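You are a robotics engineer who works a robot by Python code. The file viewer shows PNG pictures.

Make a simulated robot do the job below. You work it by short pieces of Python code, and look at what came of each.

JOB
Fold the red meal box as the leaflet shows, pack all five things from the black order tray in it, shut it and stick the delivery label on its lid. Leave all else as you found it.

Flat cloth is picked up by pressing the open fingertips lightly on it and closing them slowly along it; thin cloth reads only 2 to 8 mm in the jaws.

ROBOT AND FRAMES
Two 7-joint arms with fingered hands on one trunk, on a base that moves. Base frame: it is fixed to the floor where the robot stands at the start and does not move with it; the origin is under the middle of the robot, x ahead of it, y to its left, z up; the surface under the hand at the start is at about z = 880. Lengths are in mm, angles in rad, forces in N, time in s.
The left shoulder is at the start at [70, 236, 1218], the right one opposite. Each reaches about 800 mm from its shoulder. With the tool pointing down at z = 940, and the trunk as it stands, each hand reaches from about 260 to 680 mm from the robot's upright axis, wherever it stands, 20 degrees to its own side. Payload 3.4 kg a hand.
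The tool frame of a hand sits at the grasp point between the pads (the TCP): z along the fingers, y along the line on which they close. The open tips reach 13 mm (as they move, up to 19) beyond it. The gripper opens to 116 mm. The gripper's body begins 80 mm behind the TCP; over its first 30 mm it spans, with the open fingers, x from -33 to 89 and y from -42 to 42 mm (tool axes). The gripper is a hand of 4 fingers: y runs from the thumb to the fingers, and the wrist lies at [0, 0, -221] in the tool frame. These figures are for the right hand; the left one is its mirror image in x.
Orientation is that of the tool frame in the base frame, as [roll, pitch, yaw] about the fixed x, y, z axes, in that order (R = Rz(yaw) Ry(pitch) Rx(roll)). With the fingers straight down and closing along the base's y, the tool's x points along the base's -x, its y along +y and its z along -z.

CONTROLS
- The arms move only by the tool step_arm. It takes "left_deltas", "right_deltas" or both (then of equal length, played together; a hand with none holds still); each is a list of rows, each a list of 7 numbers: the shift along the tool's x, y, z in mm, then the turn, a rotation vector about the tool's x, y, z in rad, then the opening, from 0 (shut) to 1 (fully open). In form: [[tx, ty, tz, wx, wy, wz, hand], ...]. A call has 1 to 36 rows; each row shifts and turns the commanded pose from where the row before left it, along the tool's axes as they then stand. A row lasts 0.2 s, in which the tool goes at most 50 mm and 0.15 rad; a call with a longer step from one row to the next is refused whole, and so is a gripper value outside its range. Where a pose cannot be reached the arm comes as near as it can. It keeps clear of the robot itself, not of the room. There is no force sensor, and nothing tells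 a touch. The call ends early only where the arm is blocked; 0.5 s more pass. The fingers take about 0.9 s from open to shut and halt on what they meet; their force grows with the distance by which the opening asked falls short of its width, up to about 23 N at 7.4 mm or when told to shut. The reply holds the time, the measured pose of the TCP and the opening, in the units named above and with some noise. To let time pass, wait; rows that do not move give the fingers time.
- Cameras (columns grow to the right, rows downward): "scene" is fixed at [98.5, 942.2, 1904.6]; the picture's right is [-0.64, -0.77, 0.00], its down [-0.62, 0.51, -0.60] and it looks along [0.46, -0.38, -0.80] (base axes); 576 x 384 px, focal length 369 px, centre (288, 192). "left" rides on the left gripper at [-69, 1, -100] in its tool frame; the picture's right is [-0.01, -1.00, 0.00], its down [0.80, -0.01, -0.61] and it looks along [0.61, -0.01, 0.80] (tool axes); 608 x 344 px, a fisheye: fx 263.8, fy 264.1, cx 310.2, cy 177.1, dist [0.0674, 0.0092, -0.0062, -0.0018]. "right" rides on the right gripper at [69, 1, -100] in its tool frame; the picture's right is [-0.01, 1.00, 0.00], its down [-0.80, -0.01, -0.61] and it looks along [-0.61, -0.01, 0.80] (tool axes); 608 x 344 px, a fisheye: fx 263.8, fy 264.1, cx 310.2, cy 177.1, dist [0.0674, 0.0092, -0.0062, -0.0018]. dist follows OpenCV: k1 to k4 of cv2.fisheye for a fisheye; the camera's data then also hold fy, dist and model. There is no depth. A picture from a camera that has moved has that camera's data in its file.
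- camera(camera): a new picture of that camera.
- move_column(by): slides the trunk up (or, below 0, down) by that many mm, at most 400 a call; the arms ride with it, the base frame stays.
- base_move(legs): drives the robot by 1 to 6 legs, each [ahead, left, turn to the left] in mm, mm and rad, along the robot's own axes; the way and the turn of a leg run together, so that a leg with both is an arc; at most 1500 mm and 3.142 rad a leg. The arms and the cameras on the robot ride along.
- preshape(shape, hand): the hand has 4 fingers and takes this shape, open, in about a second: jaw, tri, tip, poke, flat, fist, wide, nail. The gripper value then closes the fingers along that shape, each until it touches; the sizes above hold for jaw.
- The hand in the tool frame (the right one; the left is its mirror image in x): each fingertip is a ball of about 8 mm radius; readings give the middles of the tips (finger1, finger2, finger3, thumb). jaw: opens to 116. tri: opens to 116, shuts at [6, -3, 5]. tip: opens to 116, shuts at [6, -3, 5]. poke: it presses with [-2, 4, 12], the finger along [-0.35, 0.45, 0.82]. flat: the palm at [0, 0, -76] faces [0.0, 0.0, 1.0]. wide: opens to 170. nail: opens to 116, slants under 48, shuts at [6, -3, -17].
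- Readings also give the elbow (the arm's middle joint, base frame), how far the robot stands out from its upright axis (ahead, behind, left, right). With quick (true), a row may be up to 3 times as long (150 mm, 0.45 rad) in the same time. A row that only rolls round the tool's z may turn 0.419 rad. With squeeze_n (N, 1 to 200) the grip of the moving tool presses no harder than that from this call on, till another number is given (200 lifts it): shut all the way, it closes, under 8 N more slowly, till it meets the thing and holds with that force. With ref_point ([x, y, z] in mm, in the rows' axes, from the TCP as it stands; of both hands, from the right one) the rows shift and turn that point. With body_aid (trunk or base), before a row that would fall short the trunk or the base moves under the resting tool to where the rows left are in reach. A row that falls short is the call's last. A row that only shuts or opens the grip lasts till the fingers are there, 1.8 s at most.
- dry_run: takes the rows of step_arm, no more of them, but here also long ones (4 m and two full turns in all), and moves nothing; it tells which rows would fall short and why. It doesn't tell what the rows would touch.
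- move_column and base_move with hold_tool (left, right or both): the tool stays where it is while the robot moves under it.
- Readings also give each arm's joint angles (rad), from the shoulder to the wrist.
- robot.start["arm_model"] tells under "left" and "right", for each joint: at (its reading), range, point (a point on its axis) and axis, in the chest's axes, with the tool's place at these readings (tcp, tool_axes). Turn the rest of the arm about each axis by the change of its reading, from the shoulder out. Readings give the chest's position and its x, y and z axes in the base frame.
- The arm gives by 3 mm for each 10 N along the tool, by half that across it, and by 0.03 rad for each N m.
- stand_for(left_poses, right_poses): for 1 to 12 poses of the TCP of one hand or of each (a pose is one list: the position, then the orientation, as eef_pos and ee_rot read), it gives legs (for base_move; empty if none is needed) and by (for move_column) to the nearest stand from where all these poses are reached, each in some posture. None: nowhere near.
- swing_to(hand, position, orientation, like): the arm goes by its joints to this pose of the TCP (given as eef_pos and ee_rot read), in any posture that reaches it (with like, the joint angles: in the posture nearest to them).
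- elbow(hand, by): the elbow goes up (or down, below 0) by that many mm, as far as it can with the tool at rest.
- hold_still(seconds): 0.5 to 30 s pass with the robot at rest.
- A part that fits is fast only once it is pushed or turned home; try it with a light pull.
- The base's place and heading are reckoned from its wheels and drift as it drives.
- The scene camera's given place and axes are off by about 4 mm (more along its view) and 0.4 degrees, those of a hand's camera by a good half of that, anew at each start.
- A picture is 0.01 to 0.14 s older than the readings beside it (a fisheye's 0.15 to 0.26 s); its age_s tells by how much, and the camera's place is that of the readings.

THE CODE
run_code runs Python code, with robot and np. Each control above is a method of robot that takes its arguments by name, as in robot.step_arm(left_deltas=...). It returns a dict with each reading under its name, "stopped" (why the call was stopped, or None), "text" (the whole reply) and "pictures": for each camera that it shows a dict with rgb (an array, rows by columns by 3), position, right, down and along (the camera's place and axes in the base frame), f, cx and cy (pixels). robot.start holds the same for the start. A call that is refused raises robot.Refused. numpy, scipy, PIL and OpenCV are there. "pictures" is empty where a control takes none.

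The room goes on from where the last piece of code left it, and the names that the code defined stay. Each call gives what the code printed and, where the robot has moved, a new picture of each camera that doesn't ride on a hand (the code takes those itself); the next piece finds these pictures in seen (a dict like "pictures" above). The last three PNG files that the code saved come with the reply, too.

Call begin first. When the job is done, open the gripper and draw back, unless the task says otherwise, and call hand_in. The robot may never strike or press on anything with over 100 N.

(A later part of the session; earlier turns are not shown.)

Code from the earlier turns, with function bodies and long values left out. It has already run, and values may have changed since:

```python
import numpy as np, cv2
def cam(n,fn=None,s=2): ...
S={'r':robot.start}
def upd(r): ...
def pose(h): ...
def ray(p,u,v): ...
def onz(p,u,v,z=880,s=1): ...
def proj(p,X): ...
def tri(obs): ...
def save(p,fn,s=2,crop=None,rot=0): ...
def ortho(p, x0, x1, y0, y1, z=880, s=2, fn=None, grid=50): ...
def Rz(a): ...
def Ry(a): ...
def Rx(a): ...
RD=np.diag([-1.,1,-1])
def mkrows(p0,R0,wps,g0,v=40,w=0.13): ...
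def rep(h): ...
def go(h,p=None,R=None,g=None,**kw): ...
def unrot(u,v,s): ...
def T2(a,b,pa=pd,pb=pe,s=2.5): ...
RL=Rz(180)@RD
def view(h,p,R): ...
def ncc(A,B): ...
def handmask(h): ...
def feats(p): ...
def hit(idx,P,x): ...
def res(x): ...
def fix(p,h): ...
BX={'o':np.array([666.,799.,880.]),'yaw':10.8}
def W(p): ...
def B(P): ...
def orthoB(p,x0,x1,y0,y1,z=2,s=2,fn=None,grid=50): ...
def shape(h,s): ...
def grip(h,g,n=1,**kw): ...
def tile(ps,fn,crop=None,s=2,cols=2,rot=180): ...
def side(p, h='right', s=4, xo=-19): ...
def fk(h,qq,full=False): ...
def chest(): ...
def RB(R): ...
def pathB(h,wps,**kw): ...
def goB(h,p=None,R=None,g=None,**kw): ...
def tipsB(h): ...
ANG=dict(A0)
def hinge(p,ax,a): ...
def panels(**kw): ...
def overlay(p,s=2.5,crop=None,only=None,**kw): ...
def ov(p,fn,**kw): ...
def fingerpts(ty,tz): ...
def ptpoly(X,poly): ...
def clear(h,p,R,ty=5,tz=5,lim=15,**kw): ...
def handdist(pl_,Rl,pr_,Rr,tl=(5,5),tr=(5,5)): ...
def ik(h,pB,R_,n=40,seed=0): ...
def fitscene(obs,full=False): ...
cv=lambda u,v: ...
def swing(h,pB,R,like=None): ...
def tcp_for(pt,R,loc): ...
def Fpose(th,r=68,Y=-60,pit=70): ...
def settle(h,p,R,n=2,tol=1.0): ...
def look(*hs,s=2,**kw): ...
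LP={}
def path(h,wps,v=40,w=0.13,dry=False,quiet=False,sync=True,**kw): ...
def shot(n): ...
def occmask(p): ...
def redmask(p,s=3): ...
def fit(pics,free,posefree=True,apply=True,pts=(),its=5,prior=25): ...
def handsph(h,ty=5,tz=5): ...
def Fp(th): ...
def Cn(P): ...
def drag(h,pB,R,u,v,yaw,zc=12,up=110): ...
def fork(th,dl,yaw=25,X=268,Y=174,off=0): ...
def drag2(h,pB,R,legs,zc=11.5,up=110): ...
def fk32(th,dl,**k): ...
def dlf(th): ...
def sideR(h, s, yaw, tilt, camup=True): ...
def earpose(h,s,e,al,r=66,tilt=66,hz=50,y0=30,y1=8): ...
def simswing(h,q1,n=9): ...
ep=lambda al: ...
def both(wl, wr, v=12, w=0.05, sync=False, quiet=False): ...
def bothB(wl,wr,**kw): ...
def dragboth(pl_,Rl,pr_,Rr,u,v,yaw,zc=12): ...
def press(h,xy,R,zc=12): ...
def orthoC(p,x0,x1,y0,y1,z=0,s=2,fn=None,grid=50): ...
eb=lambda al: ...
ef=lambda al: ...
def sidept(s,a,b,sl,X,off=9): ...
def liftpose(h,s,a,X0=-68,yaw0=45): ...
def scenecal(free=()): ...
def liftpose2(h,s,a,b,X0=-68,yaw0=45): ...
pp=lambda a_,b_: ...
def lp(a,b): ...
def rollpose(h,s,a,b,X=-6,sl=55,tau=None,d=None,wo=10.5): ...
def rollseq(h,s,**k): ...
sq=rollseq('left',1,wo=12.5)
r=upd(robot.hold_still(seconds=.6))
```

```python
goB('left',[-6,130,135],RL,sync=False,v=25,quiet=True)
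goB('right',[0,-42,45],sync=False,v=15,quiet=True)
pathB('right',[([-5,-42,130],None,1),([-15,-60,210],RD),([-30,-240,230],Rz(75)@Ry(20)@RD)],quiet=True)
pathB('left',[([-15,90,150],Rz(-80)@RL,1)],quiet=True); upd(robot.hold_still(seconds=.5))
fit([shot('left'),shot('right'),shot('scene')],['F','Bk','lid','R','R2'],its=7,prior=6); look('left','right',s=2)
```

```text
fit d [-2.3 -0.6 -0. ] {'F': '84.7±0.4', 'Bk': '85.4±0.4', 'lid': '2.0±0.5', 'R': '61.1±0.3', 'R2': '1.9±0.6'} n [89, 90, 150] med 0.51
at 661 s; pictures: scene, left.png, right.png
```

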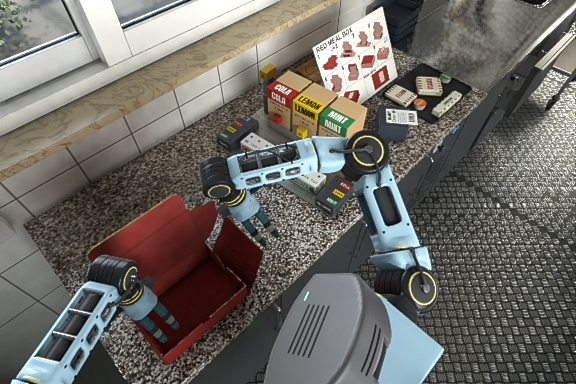

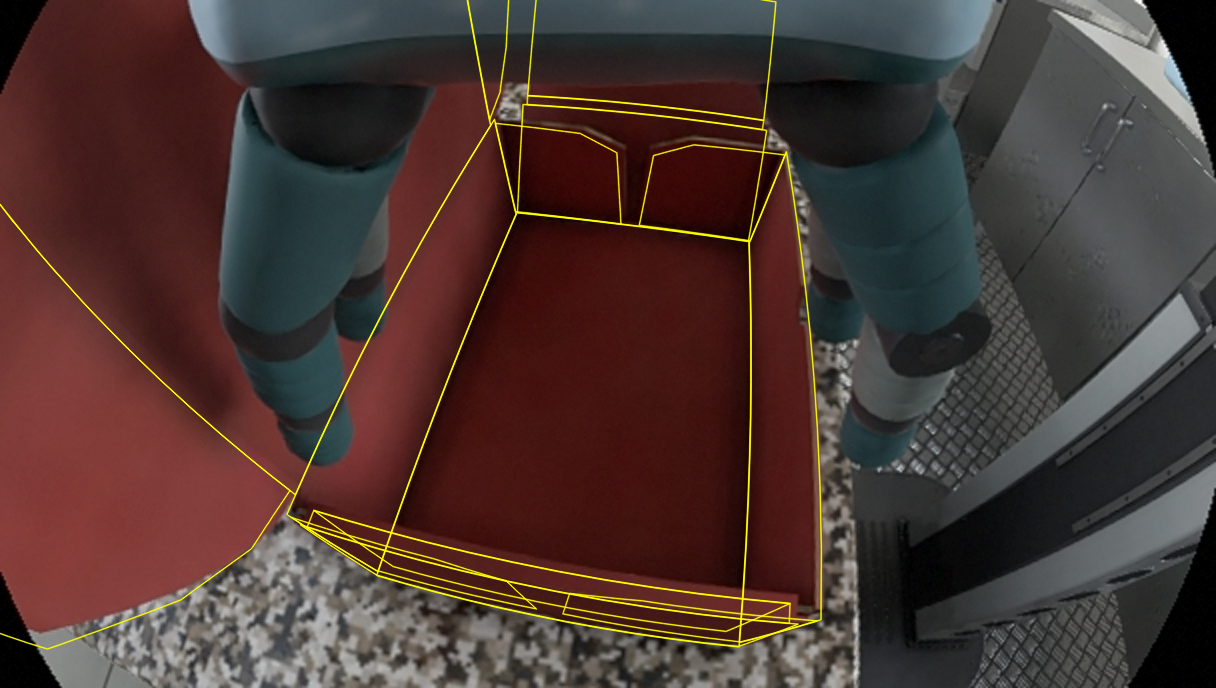

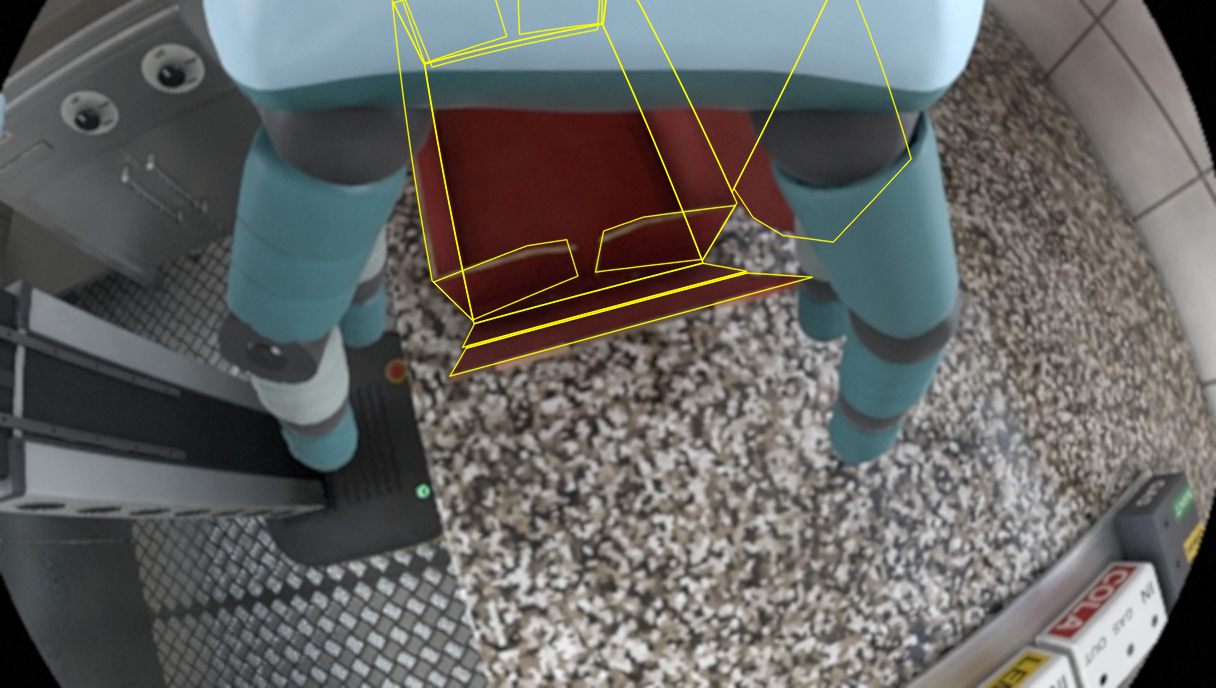

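```python
ANG.update(F=87,FR=93,BR=94,R1=3,R2=3)
pathB('left',[([-5,42,150],RL,.75),([0,42,110],RL)],quiet=True); press('left',[0,42],RL,10.5)
sq=rollseq('right',-1,wo=12.5); p,R,g=sq[0]
wps=[([-20,-275,225],Rx(10)@RD,g),([-10,-275,190],Rx(45)@RD),([-10,-275,160],R),(p+[0,-25,10],R)]
if pathB('right',wps,dry=True) :
    pathB('right',wps,v=30); settle('right',wps[-1][0],R); rep('right'); print(Cn(S['r']['right_elbow']))
    pathB('right',sq,dry=True,v=14,w=.15)
```

```text
left atB [ 0.1 42.1 15.8] errB [0.1 0.1 5.3] rot 0.2 w 87.6
every row is in reach
right atB [  -7.1 -263.8   99.2] errB [-1.1 -0.4 -0.1] rot 0.5 w 15.8
right [560.9 673.2 979.4] x [-1.0, -0.07, -0.0] y [-0.01, 0.17, 0.99] z [-0.07, 0.98, -0.17] w 15.8 q [0.78, 1.09, -1.1, 1.37, 2.76, -1.28, -1.85]
[-155.5 -753.7  238.5]
every row is in reach
at 674 s; pictures: scene
```

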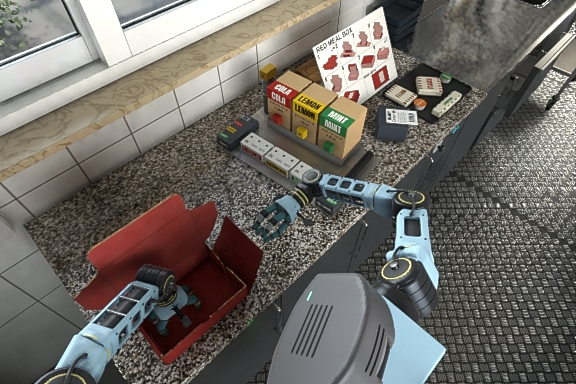

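```python
goB('right',p,R,sync=False,v=12)
pathB('right',sq[1:9],sync=False,v=14,w=.15)
for i in (9,10):
    pathB('right',[sq[i]],sync=False,v=14,w=.15); r=upd(robot.hold_still(seconds=.6)); print('   w',r['right_width'],'cmd %.0f'%(116*sq[i][2]),np.round(tipsB('right')[:,1:],0).tolist())
ANG.update(R=90,R1=45,R2=45); look('right','scene',s=1.6)
```

```text
right atB [  -5.7 -239.1   90.2] errB [ 0.3 -0.8  0.9] rot 0.5 w 15.8
right atB [  -6.1 -126.5   97.2] errB [-0.1 -1.7  1.4] rot 0.7 w 78.6
right atB [  -5.9 -119.1   89.5] errB [ 0.1 -0.6  0.9] rot 0.7 w 68.1
   w 76.4 cmd 74 [[-78.0, 114.0], [-77.0, 114.0], [-153.0, 59.0], [-153.0, 59.0]]
right atB [  -5.4 -113.9   77.9] errB [ 0.6 -1.8  0.2] rot 0.6 w 60.0
   w 70.3 cmd 68 [[-72.0, 98.0], [-72.0, 99.0], [-146.0, 53.0], [-146.0, 53.0]]
at 682 s; pictures: scene, right.png, s.png
```

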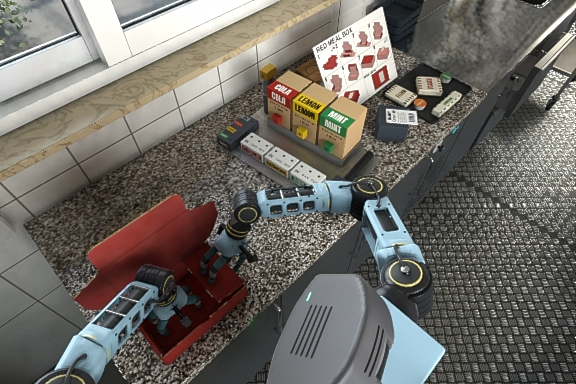

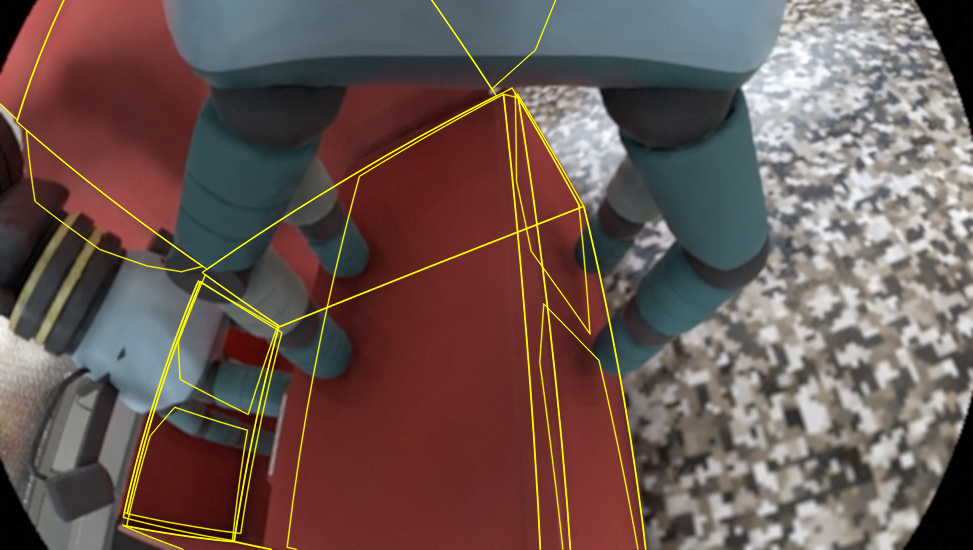

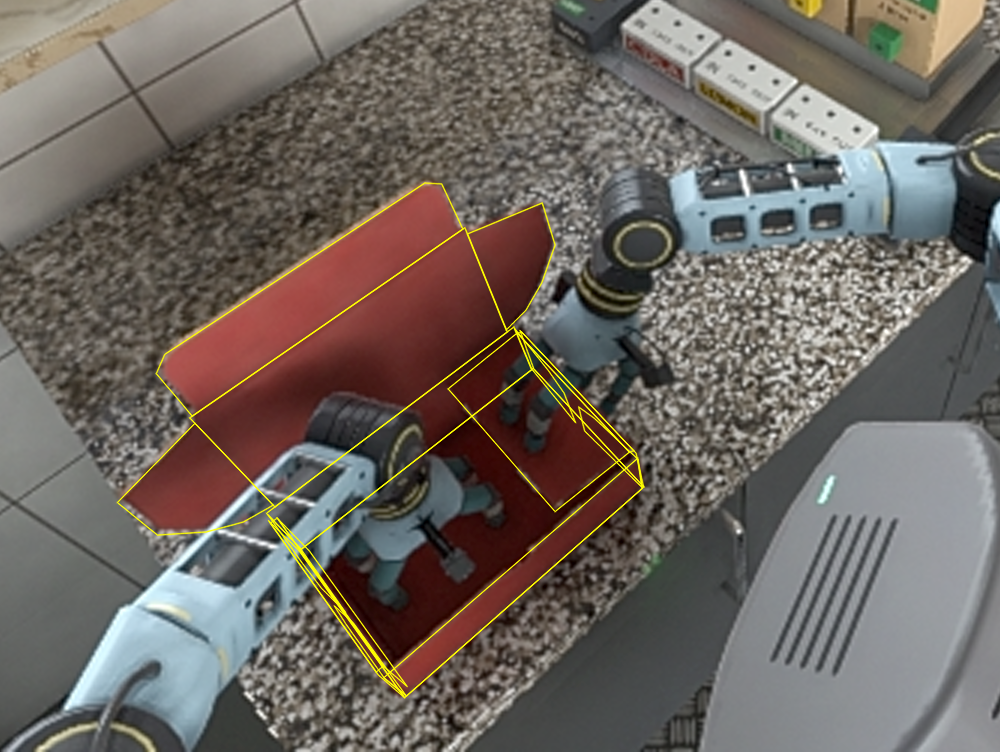

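```python
for i in (11,12,13,14,15,16,17):
    pathB('right',[sq[i]],sync=False,v=14,w=.15,quiet=True); r=upd(robot.hold_still(seconds=.6)); print('   w',r['right_width'],'cmd %.0f'%(116*sq[i][2]),np.round(tipsB('right')[:,1:],0).tolist())
    if r['right_width']>116*sq[i][2]+9: print('held up'); break
else:
    pathB('right',[([-6,-129.5,30],RD,.08)],sync=False,v=14)
    grip('right',0); r=upd(robot.hold_still(seconds=.6)); print('   w',r['right_width'],np.round(tipsB('right')[:,1:],0).tolist())
    grip('right',.45,3); upd(robot.hold_still(seconds=1))
    ANG.update(R=90,R1=90,R2=90,FR=90,BR=90)
look('right','left',s=1.6)
```

```text
w 67.1 cmd 65 [[-70.0, 84.0], [-70.0, 85.0], [-146.0, 50.0], [-146.0, 48.0]]
   w 61.4 cmd 61 [[-74.0, 72.0], [-72.0, 72.0], [-146.0, 46.0], [-145.0, 45.0]]
   w 56.8 cmd 55 [[-73.0, 62.0], [-73.0, 61.0], [-143.0, 41.0], [-145.0, 41.0]]
   w 48.4 cmd 48 [[-82.0, 51.0], [-81.0, 52.0], [-142.0, 39.0], [-143.0, 38.0]]
   w 40.1 cmd 39 [[-91.0, 43.0], [-91.0, 44.0], [-144.0, 35.0], [-144.0, 34.0]]
   w 28.5 cmd 29 [[-100.0, 34.0], [-101.0, 34.0], [-144.0, 33.0], [-143.0, 33.0]]
   w 17.8 cmd 20 [[-118.0, 33.0], [-117.0, 33.0], [-140.0, 33.0], [-140.0, 33.0]]
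right atB [  -4.5 -129.6   32.9] errB [ 1.5 -0.1  2.9] rot 0.3 w 17.9
right w 17.9 [[19.5, 9.2, 1.3], [-19.6, 9.5, 1.0], [-18.7, -9.8, 1.4], [18.1, -10.3, 0.1]]
   w 17.9 [[-120.0, 32.0], [-120.0, 32.0], [-139.0, 32.0], [-140.0, 33.0]]
right w 51.8 [[19.1, 33.0, 3.9], [-19.4, 33.1, 4.1], [-18.7, -34.0, 3.4], [17.9, -34.1, 3.2]]
at 697 s; pictures: scene, right.png, left.png
```

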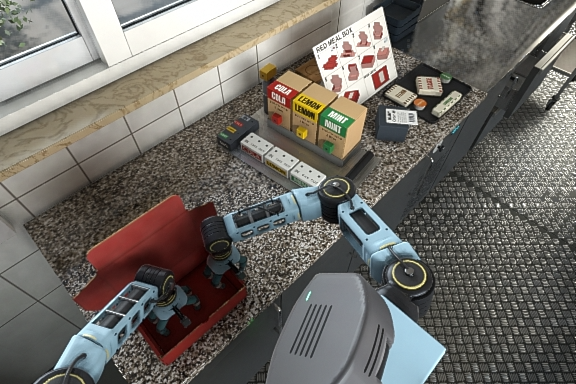

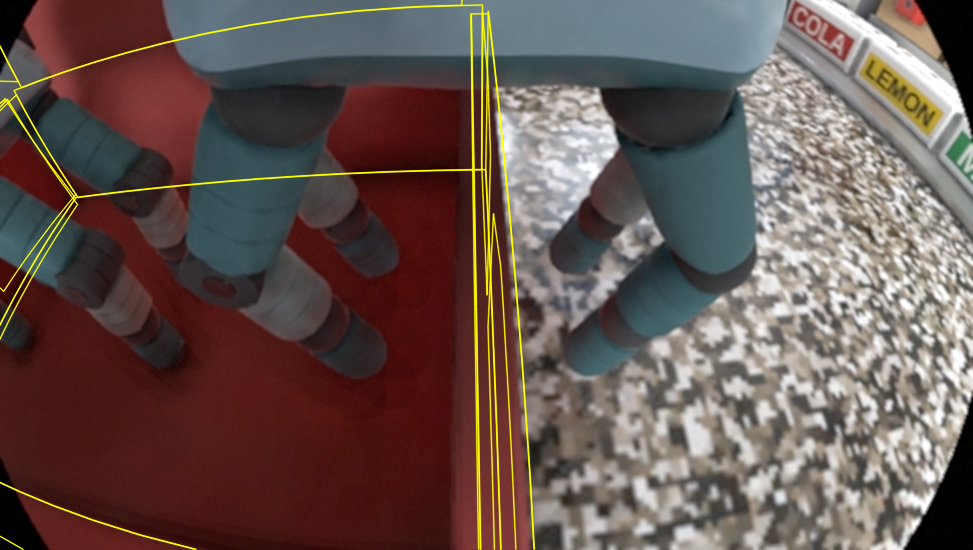

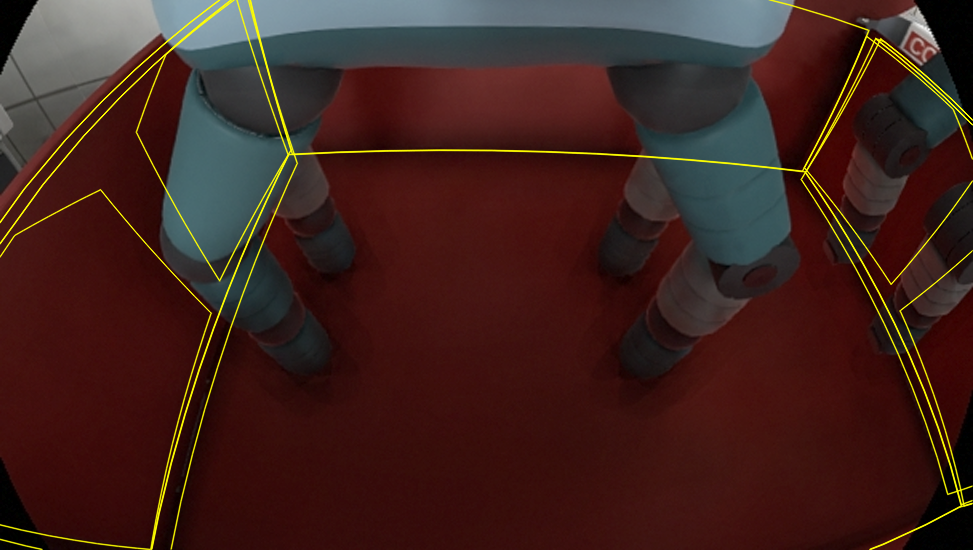

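```python
goB('right',[-6,-130,135],RD,sync=False,v=25,quiet=True)
pathB('right',[([-20,-230,200],Rz(50)@Ry(-15)@RD,1)],quiet=True); upd(robot.hold_still(seconds=.5))
fit([shot('left'),shot('right'),shot('scene')],['F','Bk','lid','DL','DR','T'],its=7,prior=6); look('right',s=1.6)
def dustpinch(h,s,al,dep=42,X=289,tilt=19):
    n='DL' if s>0 else 'DR'; panels(**{n:al}); T=panels.T[n]; t=np.radians(tilt)
    z=np.array([-np.cos(t),-s*np.sin(t),0]); out=np.array([-np.sin(t),s*np.cos(t),0]); x=out*(1 if h=='right' else -1)
    R=T[:3,:3]@np.stack([x,np.cross(z,x),z],1); return (T@np.array([X,s*(123+dep),.8,1]))[:3]-5*R[:,2],R
HL=np.array([-20,45,15.])
for al in(0,30,60,100):
    p,R=dustpinch('right',-1,al); print(al,p,clear('right',p,R,10,5,lim=30,DR=al),'hd %.0f'%handdist(HL,RL,p,R,(51,5),(10,5))); o=ik('right',p,R,n=5)
p,R=dustpinch('right',-1,0); print(clear('right',p-45*R[:,2],R,28,5,lim=40)); rep('right')
```

```text
fit d [ 0.3  1.5 -0.3] {'F': '86.1±0.5', 'Bk': '85.9±0.5', 'lid': '2.3±0.8', 'DL': '-3.6±1.6', 'DR': '-5.2±1.1', 'T': '-1.9±1.5'} n [24, 99, 198] med 0.68
0 [  96.1 -166.6  207.8] lid 17t, DR 1t hd 160
  margin 0.52 [1.77, 0.46, -1.65, 1.09, -1.14, 1.48, 0.65] elbowB [-155.3 -398.4  385.3]
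  margin 0.43 [1.64, 0.46, -1.43, 1.09, 1.82, -1.58, -2.45] elbowB [-151.6 -397.5  360.4]
30 [  74.3 -160.8  208.4] lid 17t, DR 1t hd 133
  margin 0.64 [1.77, 0.61, -1.61, 1.45, -1.33, 1.36, 1.39] elbowB [-171.5 -435.5  384.5]
  margin 0.58 [1.68, 0.61, -1.48, 1.45, 1.72, -1.43, -1.73] elbowB [-168.4 -435.   366.7]
60 [  58.3 -144.8  208.9] lid 17t, DR 1t hd 107
  margin 0.66 [1.84, 0.59, -1.66, 1.62, -1.49, 1.35, 2.11] elbowB [-172.  -430.1  398.9]
  margin 0.60 [1.76, 0.59, -1.57, 1.62, 1.59, -1.41, -1.02] elbowB [-168.8 -430.5  384. ]
100 [  53.1 -115.4  209.1] lid 13t, T 19f, DR 1t hd 67
  margin 0.51 [1.89, 0.36, -1.72, 1.53, 1.57, -1.49, -0.21] elbowB [-155.2 -371.7  416.9]
  margin 0.08 [1.98, 0.34, -1.83, 1.53, -1.48, 1.42, 2.92] elbowB [-161.1 -368.   436.2]
lid 39t, DR 22t
right [ 545.   707.4 1081.5] x [-0.57, -0.78, -0.26] y [-0.81, 0.59, -0.0] z [0.16, 0.21, -0.97] w 115.8 q [1.55, 0.99, -1.29, 2.0, 1.62, -1.55, -1.41]
at 701 s; pictures: scene, right.png
```

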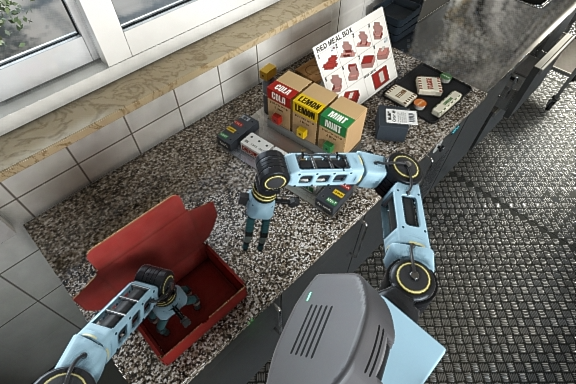

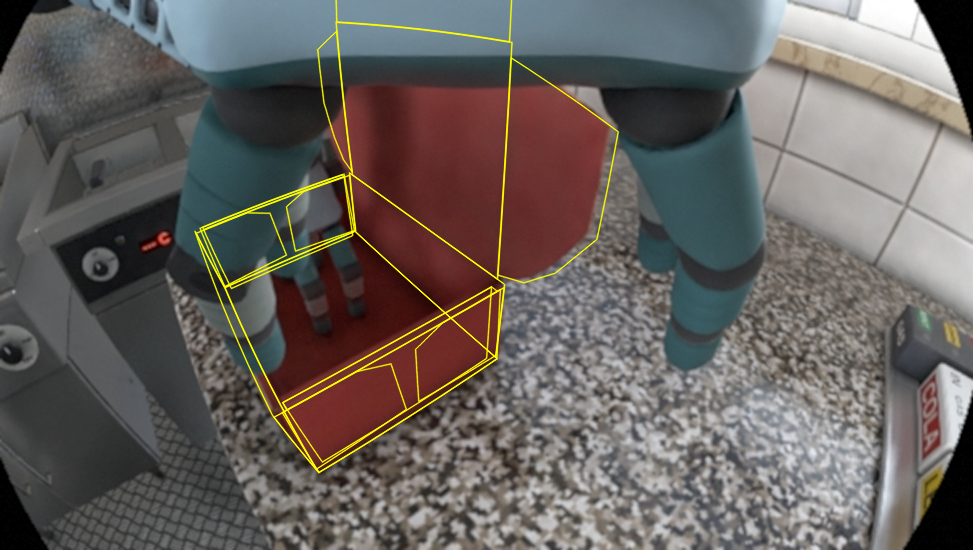

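```python
ANG.update(DL=0,DR=0,T=0)
p,R=dustpinch('right',-1,0); pre=p-50*R[:,2]
wps=[([20,-235,265],Rz(80)@RD,.45),(pre+[0,-10,10],R),(pre,R)]
if pathB('right',wps+[(p,R)]+[dustpinch('right',-1,al) for al in (25,50,75,100)],dry=True):
    pathB('right',wps,v=30,quiet=True); settle('right',pre,R); ov(shot('right'),'a.png',s=1.6); goB('right',p,R,sync=False,v=15); look('right',s=1.6)
```

```text
every row is in reach
right atB [  95.8 -167.8  207.4] errB [-0.3 -1.1 -0.4] rot 0.2 w 51.8
at 707 s; pictures: scene, a.png, right.png
```

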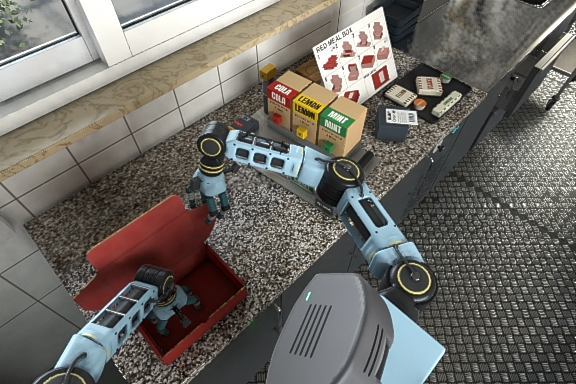

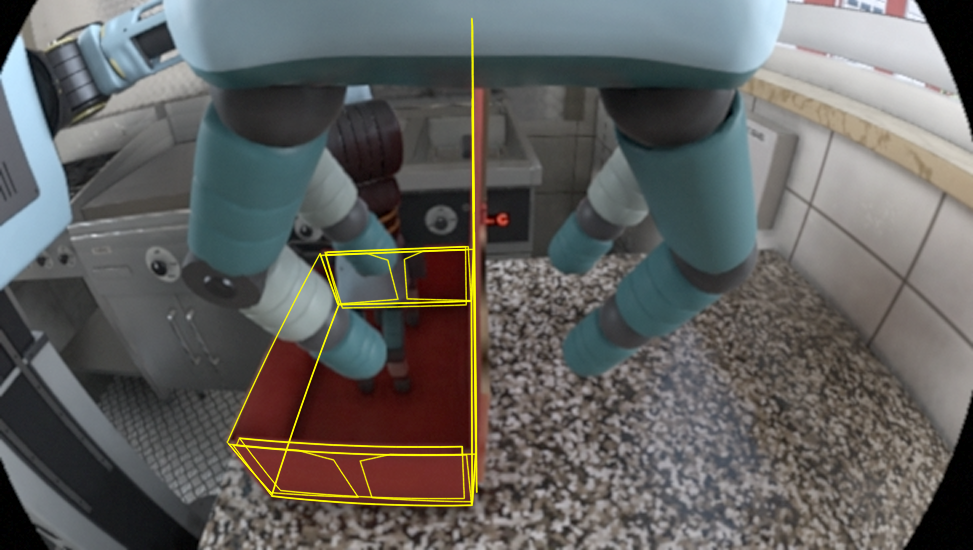

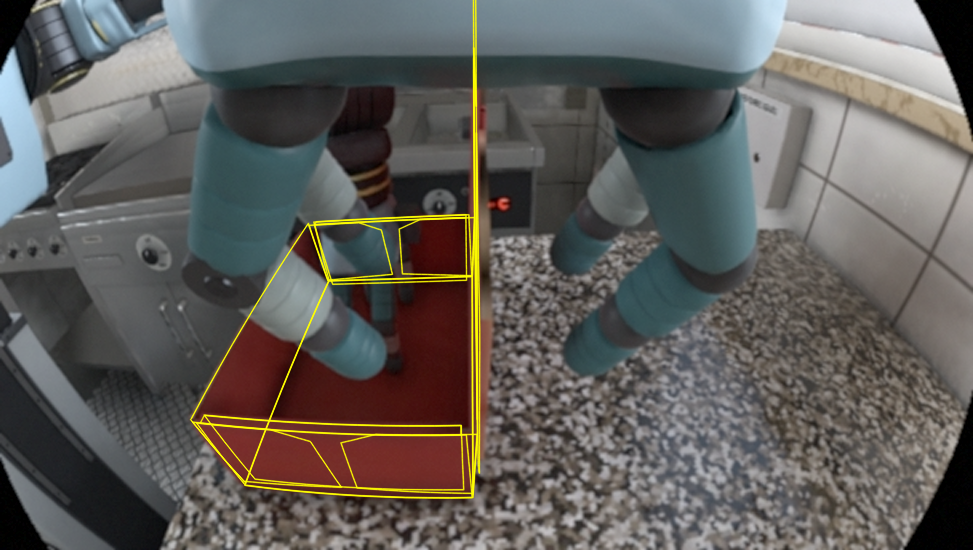

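```python
grip('right',0)
pathB('right',[dustpinch('right',-1,al) for al in range(10,51,10)],sync=False,v=10,w=.1); ov(shot('right'),'a.png',s=1.6,DR=50)
pathB('right',[dustpinch('right',-1,al) for al in range(60,101,10)],sync=False,v=10,w=.1); print(S['r']['right_fingertips'])
look('right','scene',s=1.6,DR=100)
```

```text
right w 1.7 [[19.3, 5.8, 4.1], [-18.7, 6.2, 5.0], [-18.8, -6.0, 4.0], [17.8, -6.3, 2.7]]
right atB [  62.5 -153.2  207.5] errB [-0.2 -2.1 -1.3] rot 0.2 w 1.7
right atB [  54.  -116.2  208.9] errB [ 0.8 -0.8 -0.2] rot 0.4 w 1.5
[[19.3, 5.8, 4.1], [-19.0, 7.0, 4.1], [-18.8, -6.0, 4.0], [18.2, -7.1, 2.6]]
at 715 s; pictures: scene, a.png, right.png, s.png
```

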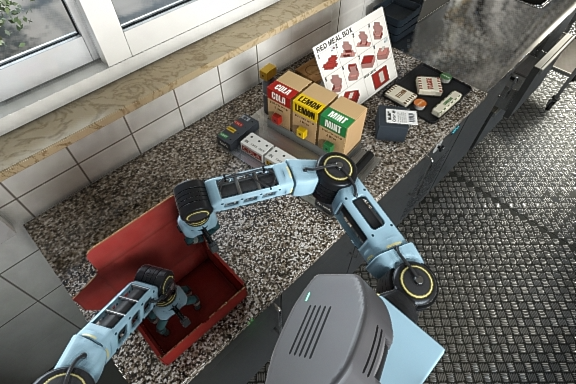

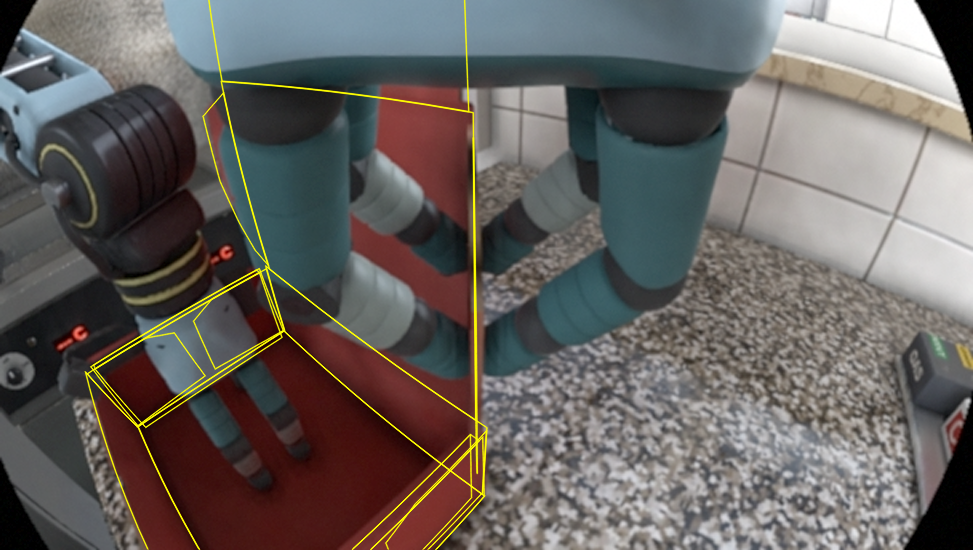

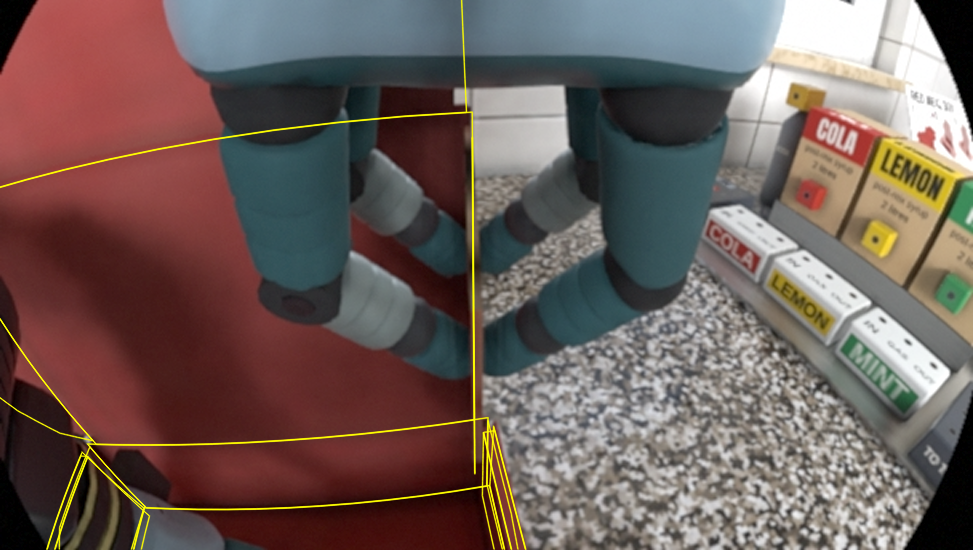

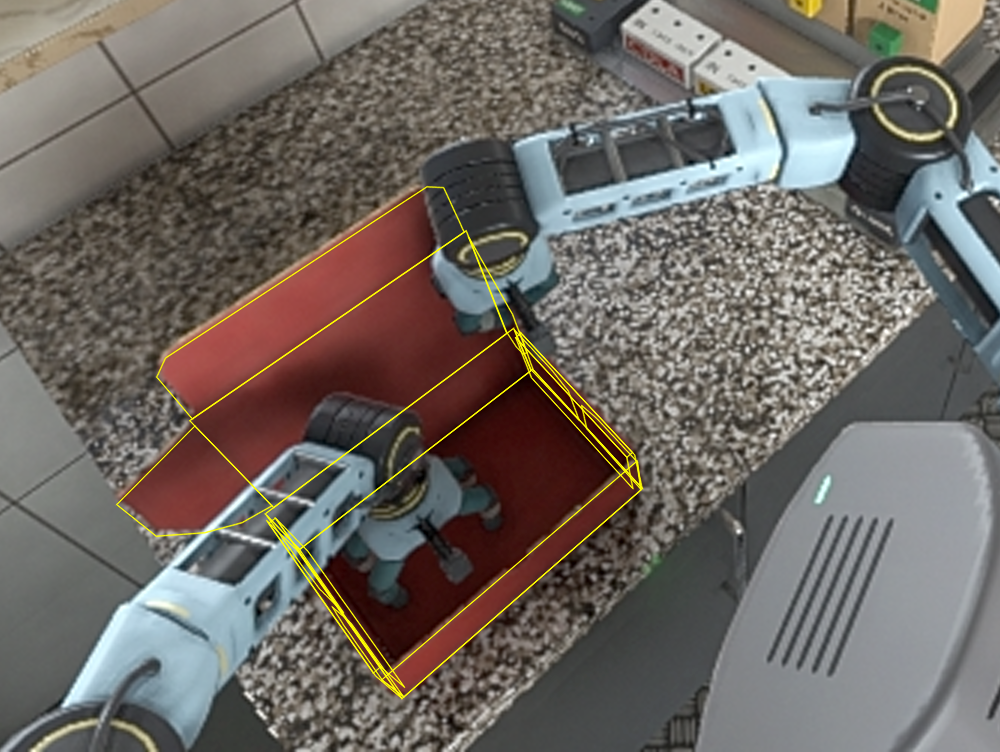

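```python
pathB('right',[dustpinch('right',-1,al) for al in (90,80,68)],sync=False,v=12,w=.1,quiet=True)
grip('right',.5); p,R=dustpinch('right',-1,68); goB('right',p-55*R[:,2],R,sync=False,v=20,quiet=True); upd(robot.hold_still(seconds=.5))
ANG['DR']=68; look('right',s=1.6)
pathB('right',[([-60,-210,265],RD,1),([-90,-190,230],Ry(-25)@RD)],quiet=True); upd(robot.hold_still(seconds=.5))
q1=shot('right'); fit([q1,shot('scene')],['lid','DR'],its=7,prior=10); ov(q1,'a.png',s=1.6)
```

```text
right w 57.5 [[20.0, 37.1, 3.5], [-19.1, 37.0, 5.3], [-18.8, -36.6, 4.0], [18.3, -36.5, 4.9]]
fit d [-1.  -1.2 -0.3] {'lid': '1.3±0.1', 'DR': '63.8±0.3'} n [105, 176] med 0.68
at 723 s; pictures: scene, right.png, a.png
```

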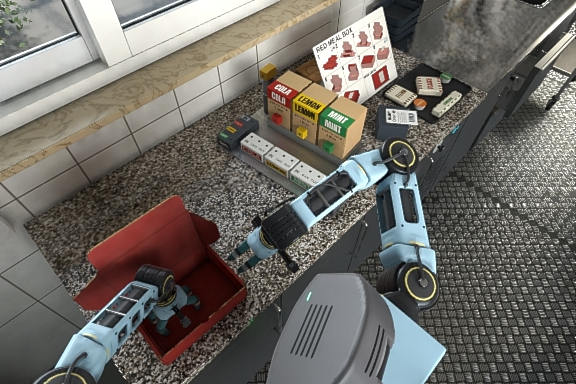

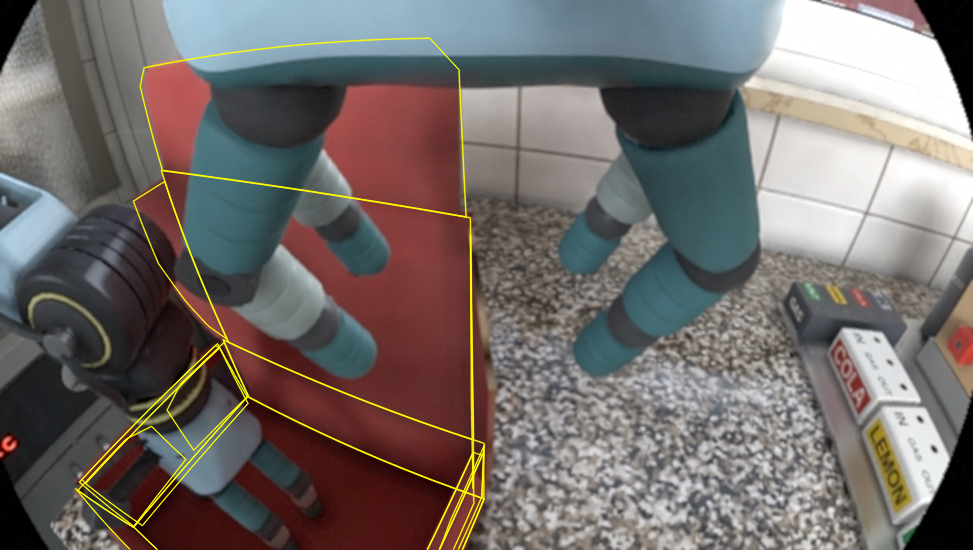

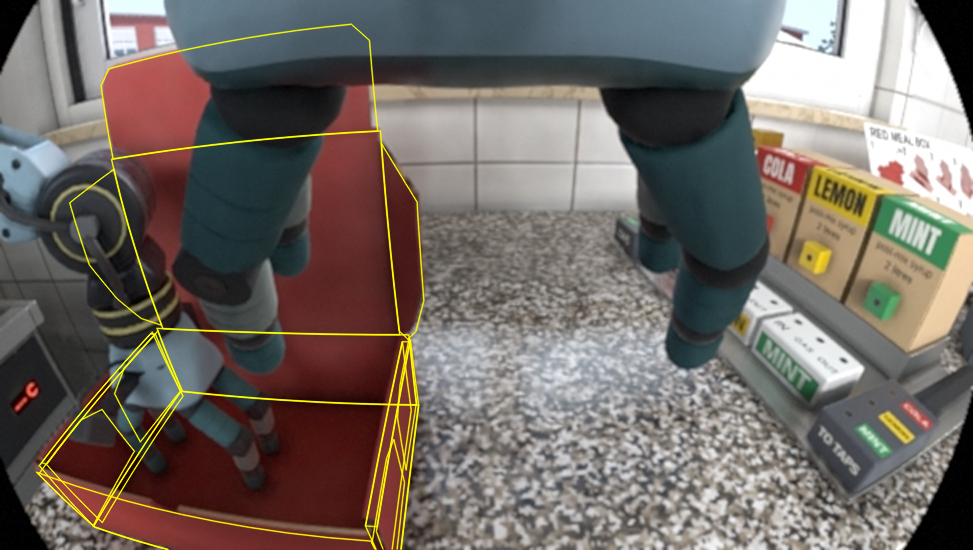

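```python
goB('left',[0,42,45],sync=False,v=15,quiet=True)
pathB('left',[([-10,42,130],None),([-30,120,200],RL),([0,235,265],Rz(-80)@RL,.45)],quiet=True)
pathB('right',[([-40,-60,180],RD,.75),([-20,-42,130],RD)],quiet=True); press('right',[-20,-42],RD,11)
fit([shot('left'),shot('right'),shot('scene')],['lid','DR'],its=7,prior=6)
p,R=dustpinch('left',1,0); pre=p-50*R[:,2]
wps=[(pre+[0,10,10],R),(pre,R)]
if pathB('left',wps+[(p,R)]+[dustpinch('left',1,al) for al in (25,50,75,100)],dry=True):
    pathB('left',wps,v=30,quiet=True); settle('left',pre,R); goB('left',p,R,sync=False,v=15); look('left',s=1.6)
```

```text
right atB [-20.7 -43.6  13.9] errB [-0.7 -1.6  2.9] rot 0.6 w 85.7
fit d [ 3.  -0.   0.5] {'lid': '2.5±0.2', 'DR': '64.8±1.3'} n [56, 54, 174] med 0.86
every row is in reach
left atB [ 94.9 165.6 208.9] errB [-0.9 -1.   1.1] rot 0.3 w 52.7
at 741 s; pictures: scene, left.png
```

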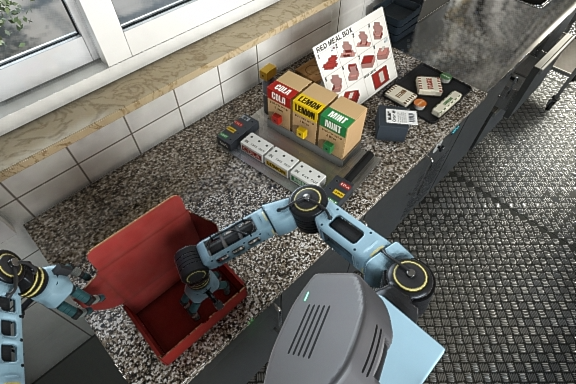

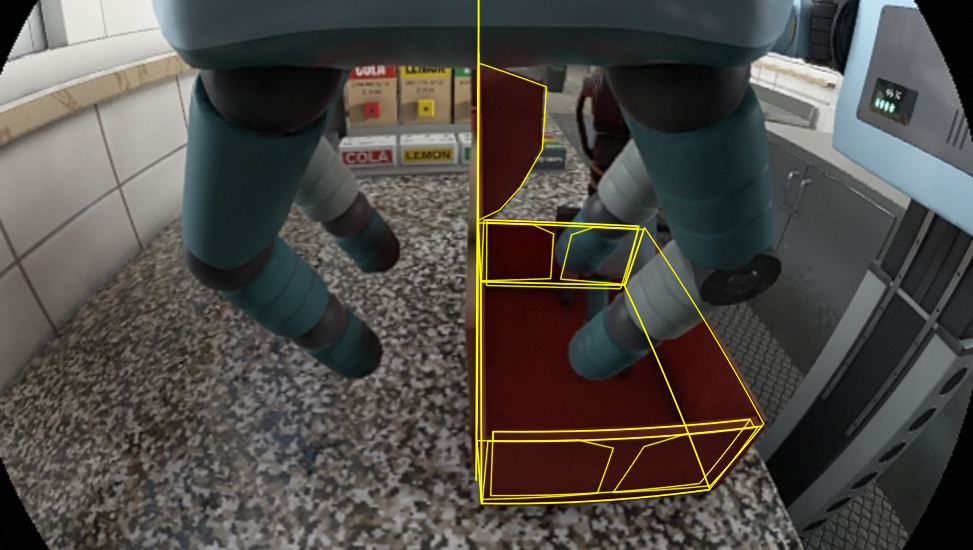

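```python
rep('left'); rep('right')
print(ANG, BX)
import inspect
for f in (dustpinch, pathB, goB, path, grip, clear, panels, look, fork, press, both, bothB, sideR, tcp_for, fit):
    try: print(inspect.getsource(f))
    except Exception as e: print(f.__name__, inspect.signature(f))
look('scene','left','right')
```

```text
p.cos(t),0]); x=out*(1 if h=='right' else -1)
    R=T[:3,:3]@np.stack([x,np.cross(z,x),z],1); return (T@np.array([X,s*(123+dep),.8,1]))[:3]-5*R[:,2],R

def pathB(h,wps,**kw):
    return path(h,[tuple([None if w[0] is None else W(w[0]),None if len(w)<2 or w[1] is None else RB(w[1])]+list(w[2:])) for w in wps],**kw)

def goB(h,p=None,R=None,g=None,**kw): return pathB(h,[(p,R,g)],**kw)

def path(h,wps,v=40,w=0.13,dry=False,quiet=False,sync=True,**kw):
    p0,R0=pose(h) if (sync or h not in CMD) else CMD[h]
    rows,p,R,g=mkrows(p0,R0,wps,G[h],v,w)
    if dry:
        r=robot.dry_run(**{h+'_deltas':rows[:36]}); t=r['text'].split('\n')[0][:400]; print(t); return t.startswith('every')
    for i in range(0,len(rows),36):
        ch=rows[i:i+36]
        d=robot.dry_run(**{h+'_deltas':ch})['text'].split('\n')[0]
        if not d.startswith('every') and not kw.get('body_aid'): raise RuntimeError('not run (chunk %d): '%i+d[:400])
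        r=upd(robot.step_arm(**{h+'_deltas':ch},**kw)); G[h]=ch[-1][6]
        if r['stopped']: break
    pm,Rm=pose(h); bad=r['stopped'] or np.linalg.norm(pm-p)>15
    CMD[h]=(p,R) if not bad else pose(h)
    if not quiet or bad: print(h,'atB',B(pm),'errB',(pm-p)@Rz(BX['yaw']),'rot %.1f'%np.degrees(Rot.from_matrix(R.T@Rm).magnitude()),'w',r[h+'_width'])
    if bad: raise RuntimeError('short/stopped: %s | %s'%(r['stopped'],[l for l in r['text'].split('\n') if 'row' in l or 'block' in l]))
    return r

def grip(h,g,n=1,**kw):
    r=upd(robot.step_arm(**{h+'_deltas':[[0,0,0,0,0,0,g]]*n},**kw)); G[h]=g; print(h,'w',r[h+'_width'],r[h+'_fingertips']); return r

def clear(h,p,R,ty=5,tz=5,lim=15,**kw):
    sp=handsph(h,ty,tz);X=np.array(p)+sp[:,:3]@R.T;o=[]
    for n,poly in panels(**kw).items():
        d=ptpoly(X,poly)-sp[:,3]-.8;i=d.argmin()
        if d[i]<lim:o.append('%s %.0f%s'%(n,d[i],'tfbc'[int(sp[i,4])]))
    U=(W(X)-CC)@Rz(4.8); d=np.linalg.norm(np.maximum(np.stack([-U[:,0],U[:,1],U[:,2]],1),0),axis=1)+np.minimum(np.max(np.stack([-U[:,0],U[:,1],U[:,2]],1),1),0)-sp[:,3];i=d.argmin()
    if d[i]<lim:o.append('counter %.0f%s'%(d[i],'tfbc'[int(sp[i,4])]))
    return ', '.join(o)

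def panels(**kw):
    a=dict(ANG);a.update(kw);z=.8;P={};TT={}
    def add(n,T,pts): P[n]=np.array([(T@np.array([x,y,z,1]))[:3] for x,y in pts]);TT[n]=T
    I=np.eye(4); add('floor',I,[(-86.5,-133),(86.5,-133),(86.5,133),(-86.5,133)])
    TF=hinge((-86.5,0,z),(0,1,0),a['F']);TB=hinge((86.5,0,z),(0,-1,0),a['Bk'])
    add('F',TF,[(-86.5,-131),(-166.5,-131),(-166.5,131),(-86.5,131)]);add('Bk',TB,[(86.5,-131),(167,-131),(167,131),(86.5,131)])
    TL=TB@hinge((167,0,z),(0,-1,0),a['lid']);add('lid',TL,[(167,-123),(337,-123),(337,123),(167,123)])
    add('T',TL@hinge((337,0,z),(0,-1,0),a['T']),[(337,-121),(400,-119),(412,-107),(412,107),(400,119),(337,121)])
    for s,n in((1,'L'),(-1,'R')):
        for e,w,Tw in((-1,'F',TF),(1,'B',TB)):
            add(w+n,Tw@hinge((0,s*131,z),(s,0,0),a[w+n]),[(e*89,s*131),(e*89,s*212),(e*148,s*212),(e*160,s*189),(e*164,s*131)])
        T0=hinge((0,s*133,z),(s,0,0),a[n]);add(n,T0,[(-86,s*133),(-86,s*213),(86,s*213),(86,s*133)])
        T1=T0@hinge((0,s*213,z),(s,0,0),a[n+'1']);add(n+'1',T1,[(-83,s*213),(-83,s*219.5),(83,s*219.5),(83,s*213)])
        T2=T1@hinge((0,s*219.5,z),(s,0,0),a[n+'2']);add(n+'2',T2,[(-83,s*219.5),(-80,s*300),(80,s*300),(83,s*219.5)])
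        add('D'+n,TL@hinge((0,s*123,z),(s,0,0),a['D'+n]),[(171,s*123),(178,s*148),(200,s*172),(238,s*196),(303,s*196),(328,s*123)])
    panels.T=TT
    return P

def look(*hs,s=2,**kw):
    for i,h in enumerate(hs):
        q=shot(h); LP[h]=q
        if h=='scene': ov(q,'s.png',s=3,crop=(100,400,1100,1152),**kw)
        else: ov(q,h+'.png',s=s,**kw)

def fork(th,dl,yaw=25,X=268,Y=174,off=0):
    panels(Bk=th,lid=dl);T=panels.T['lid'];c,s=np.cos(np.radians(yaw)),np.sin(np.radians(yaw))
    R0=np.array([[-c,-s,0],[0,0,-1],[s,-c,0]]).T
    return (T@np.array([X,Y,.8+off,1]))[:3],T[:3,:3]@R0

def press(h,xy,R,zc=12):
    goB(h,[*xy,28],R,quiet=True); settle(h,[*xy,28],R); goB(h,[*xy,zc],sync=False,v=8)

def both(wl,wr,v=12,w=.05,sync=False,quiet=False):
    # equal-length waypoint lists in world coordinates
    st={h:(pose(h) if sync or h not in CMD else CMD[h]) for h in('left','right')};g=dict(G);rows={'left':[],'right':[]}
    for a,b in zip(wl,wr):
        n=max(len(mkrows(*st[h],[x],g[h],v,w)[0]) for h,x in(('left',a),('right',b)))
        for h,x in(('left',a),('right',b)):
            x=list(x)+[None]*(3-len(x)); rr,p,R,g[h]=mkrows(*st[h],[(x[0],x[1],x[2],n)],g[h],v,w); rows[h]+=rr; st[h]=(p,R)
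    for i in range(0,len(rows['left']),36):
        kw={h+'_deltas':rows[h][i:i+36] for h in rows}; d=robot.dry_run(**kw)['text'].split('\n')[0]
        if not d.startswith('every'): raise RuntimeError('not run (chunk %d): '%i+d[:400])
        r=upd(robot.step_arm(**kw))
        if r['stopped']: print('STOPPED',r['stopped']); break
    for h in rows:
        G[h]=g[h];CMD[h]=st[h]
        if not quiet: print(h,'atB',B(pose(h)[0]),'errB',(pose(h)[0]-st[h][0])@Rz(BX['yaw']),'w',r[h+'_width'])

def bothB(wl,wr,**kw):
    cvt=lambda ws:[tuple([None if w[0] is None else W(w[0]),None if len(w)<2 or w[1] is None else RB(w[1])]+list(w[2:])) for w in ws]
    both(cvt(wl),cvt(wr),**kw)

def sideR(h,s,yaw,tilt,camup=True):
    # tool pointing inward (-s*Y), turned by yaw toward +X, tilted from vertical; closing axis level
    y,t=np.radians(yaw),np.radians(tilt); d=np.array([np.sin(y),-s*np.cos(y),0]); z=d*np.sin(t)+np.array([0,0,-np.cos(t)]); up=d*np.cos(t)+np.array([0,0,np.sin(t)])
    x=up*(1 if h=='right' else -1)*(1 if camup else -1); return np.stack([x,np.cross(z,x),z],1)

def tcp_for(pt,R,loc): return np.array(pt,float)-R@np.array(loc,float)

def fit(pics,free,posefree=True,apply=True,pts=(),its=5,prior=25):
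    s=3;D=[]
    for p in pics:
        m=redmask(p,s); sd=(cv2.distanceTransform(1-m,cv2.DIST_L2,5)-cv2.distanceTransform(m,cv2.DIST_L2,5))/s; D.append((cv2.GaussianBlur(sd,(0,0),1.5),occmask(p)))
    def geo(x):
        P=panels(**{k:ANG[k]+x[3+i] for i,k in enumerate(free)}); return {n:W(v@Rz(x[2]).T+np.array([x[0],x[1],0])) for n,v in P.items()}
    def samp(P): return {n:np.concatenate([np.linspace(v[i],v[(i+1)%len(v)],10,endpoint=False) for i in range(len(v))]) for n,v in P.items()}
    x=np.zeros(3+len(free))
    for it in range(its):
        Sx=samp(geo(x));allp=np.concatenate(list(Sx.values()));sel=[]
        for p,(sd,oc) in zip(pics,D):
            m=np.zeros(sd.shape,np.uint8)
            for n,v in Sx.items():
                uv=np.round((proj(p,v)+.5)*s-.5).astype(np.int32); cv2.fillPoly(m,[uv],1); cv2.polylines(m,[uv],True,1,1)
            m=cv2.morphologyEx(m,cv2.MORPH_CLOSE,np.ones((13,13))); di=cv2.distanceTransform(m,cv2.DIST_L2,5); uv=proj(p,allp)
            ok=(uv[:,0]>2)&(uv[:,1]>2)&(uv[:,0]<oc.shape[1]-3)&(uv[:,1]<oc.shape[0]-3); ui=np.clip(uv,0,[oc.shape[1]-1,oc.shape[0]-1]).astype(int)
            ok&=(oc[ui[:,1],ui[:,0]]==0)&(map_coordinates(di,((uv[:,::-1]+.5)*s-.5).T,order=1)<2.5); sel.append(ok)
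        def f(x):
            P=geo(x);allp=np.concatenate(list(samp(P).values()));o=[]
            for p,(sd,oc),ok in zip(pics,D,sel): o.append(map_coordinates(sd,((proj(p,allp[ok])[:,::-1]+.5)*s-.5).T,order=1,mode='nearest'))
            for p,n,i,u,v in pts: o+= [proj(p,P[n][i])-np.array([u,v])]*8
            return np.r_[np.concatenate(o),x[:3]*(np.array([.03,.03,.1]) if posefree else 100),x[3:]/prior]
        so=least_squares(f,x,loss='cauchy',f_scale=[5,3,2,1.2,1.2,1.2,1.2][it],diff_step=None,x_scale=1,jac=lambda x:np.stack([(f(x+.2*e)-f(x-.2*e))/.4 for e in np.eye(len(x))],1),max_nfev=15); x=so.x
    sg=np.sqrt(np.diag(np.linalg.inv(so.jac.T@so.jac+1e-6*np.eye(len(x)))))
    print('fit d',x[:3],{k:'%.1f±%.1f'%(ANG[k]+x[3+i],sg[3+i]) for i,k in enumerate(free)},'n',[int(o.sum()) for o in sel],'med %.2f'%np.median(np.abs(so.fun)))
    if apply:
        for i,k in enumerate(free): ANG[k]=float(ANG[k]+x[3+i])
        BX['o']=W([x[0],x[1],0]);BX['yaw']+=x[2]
at 741 s; pictures: s.png, left.png, right.png
```

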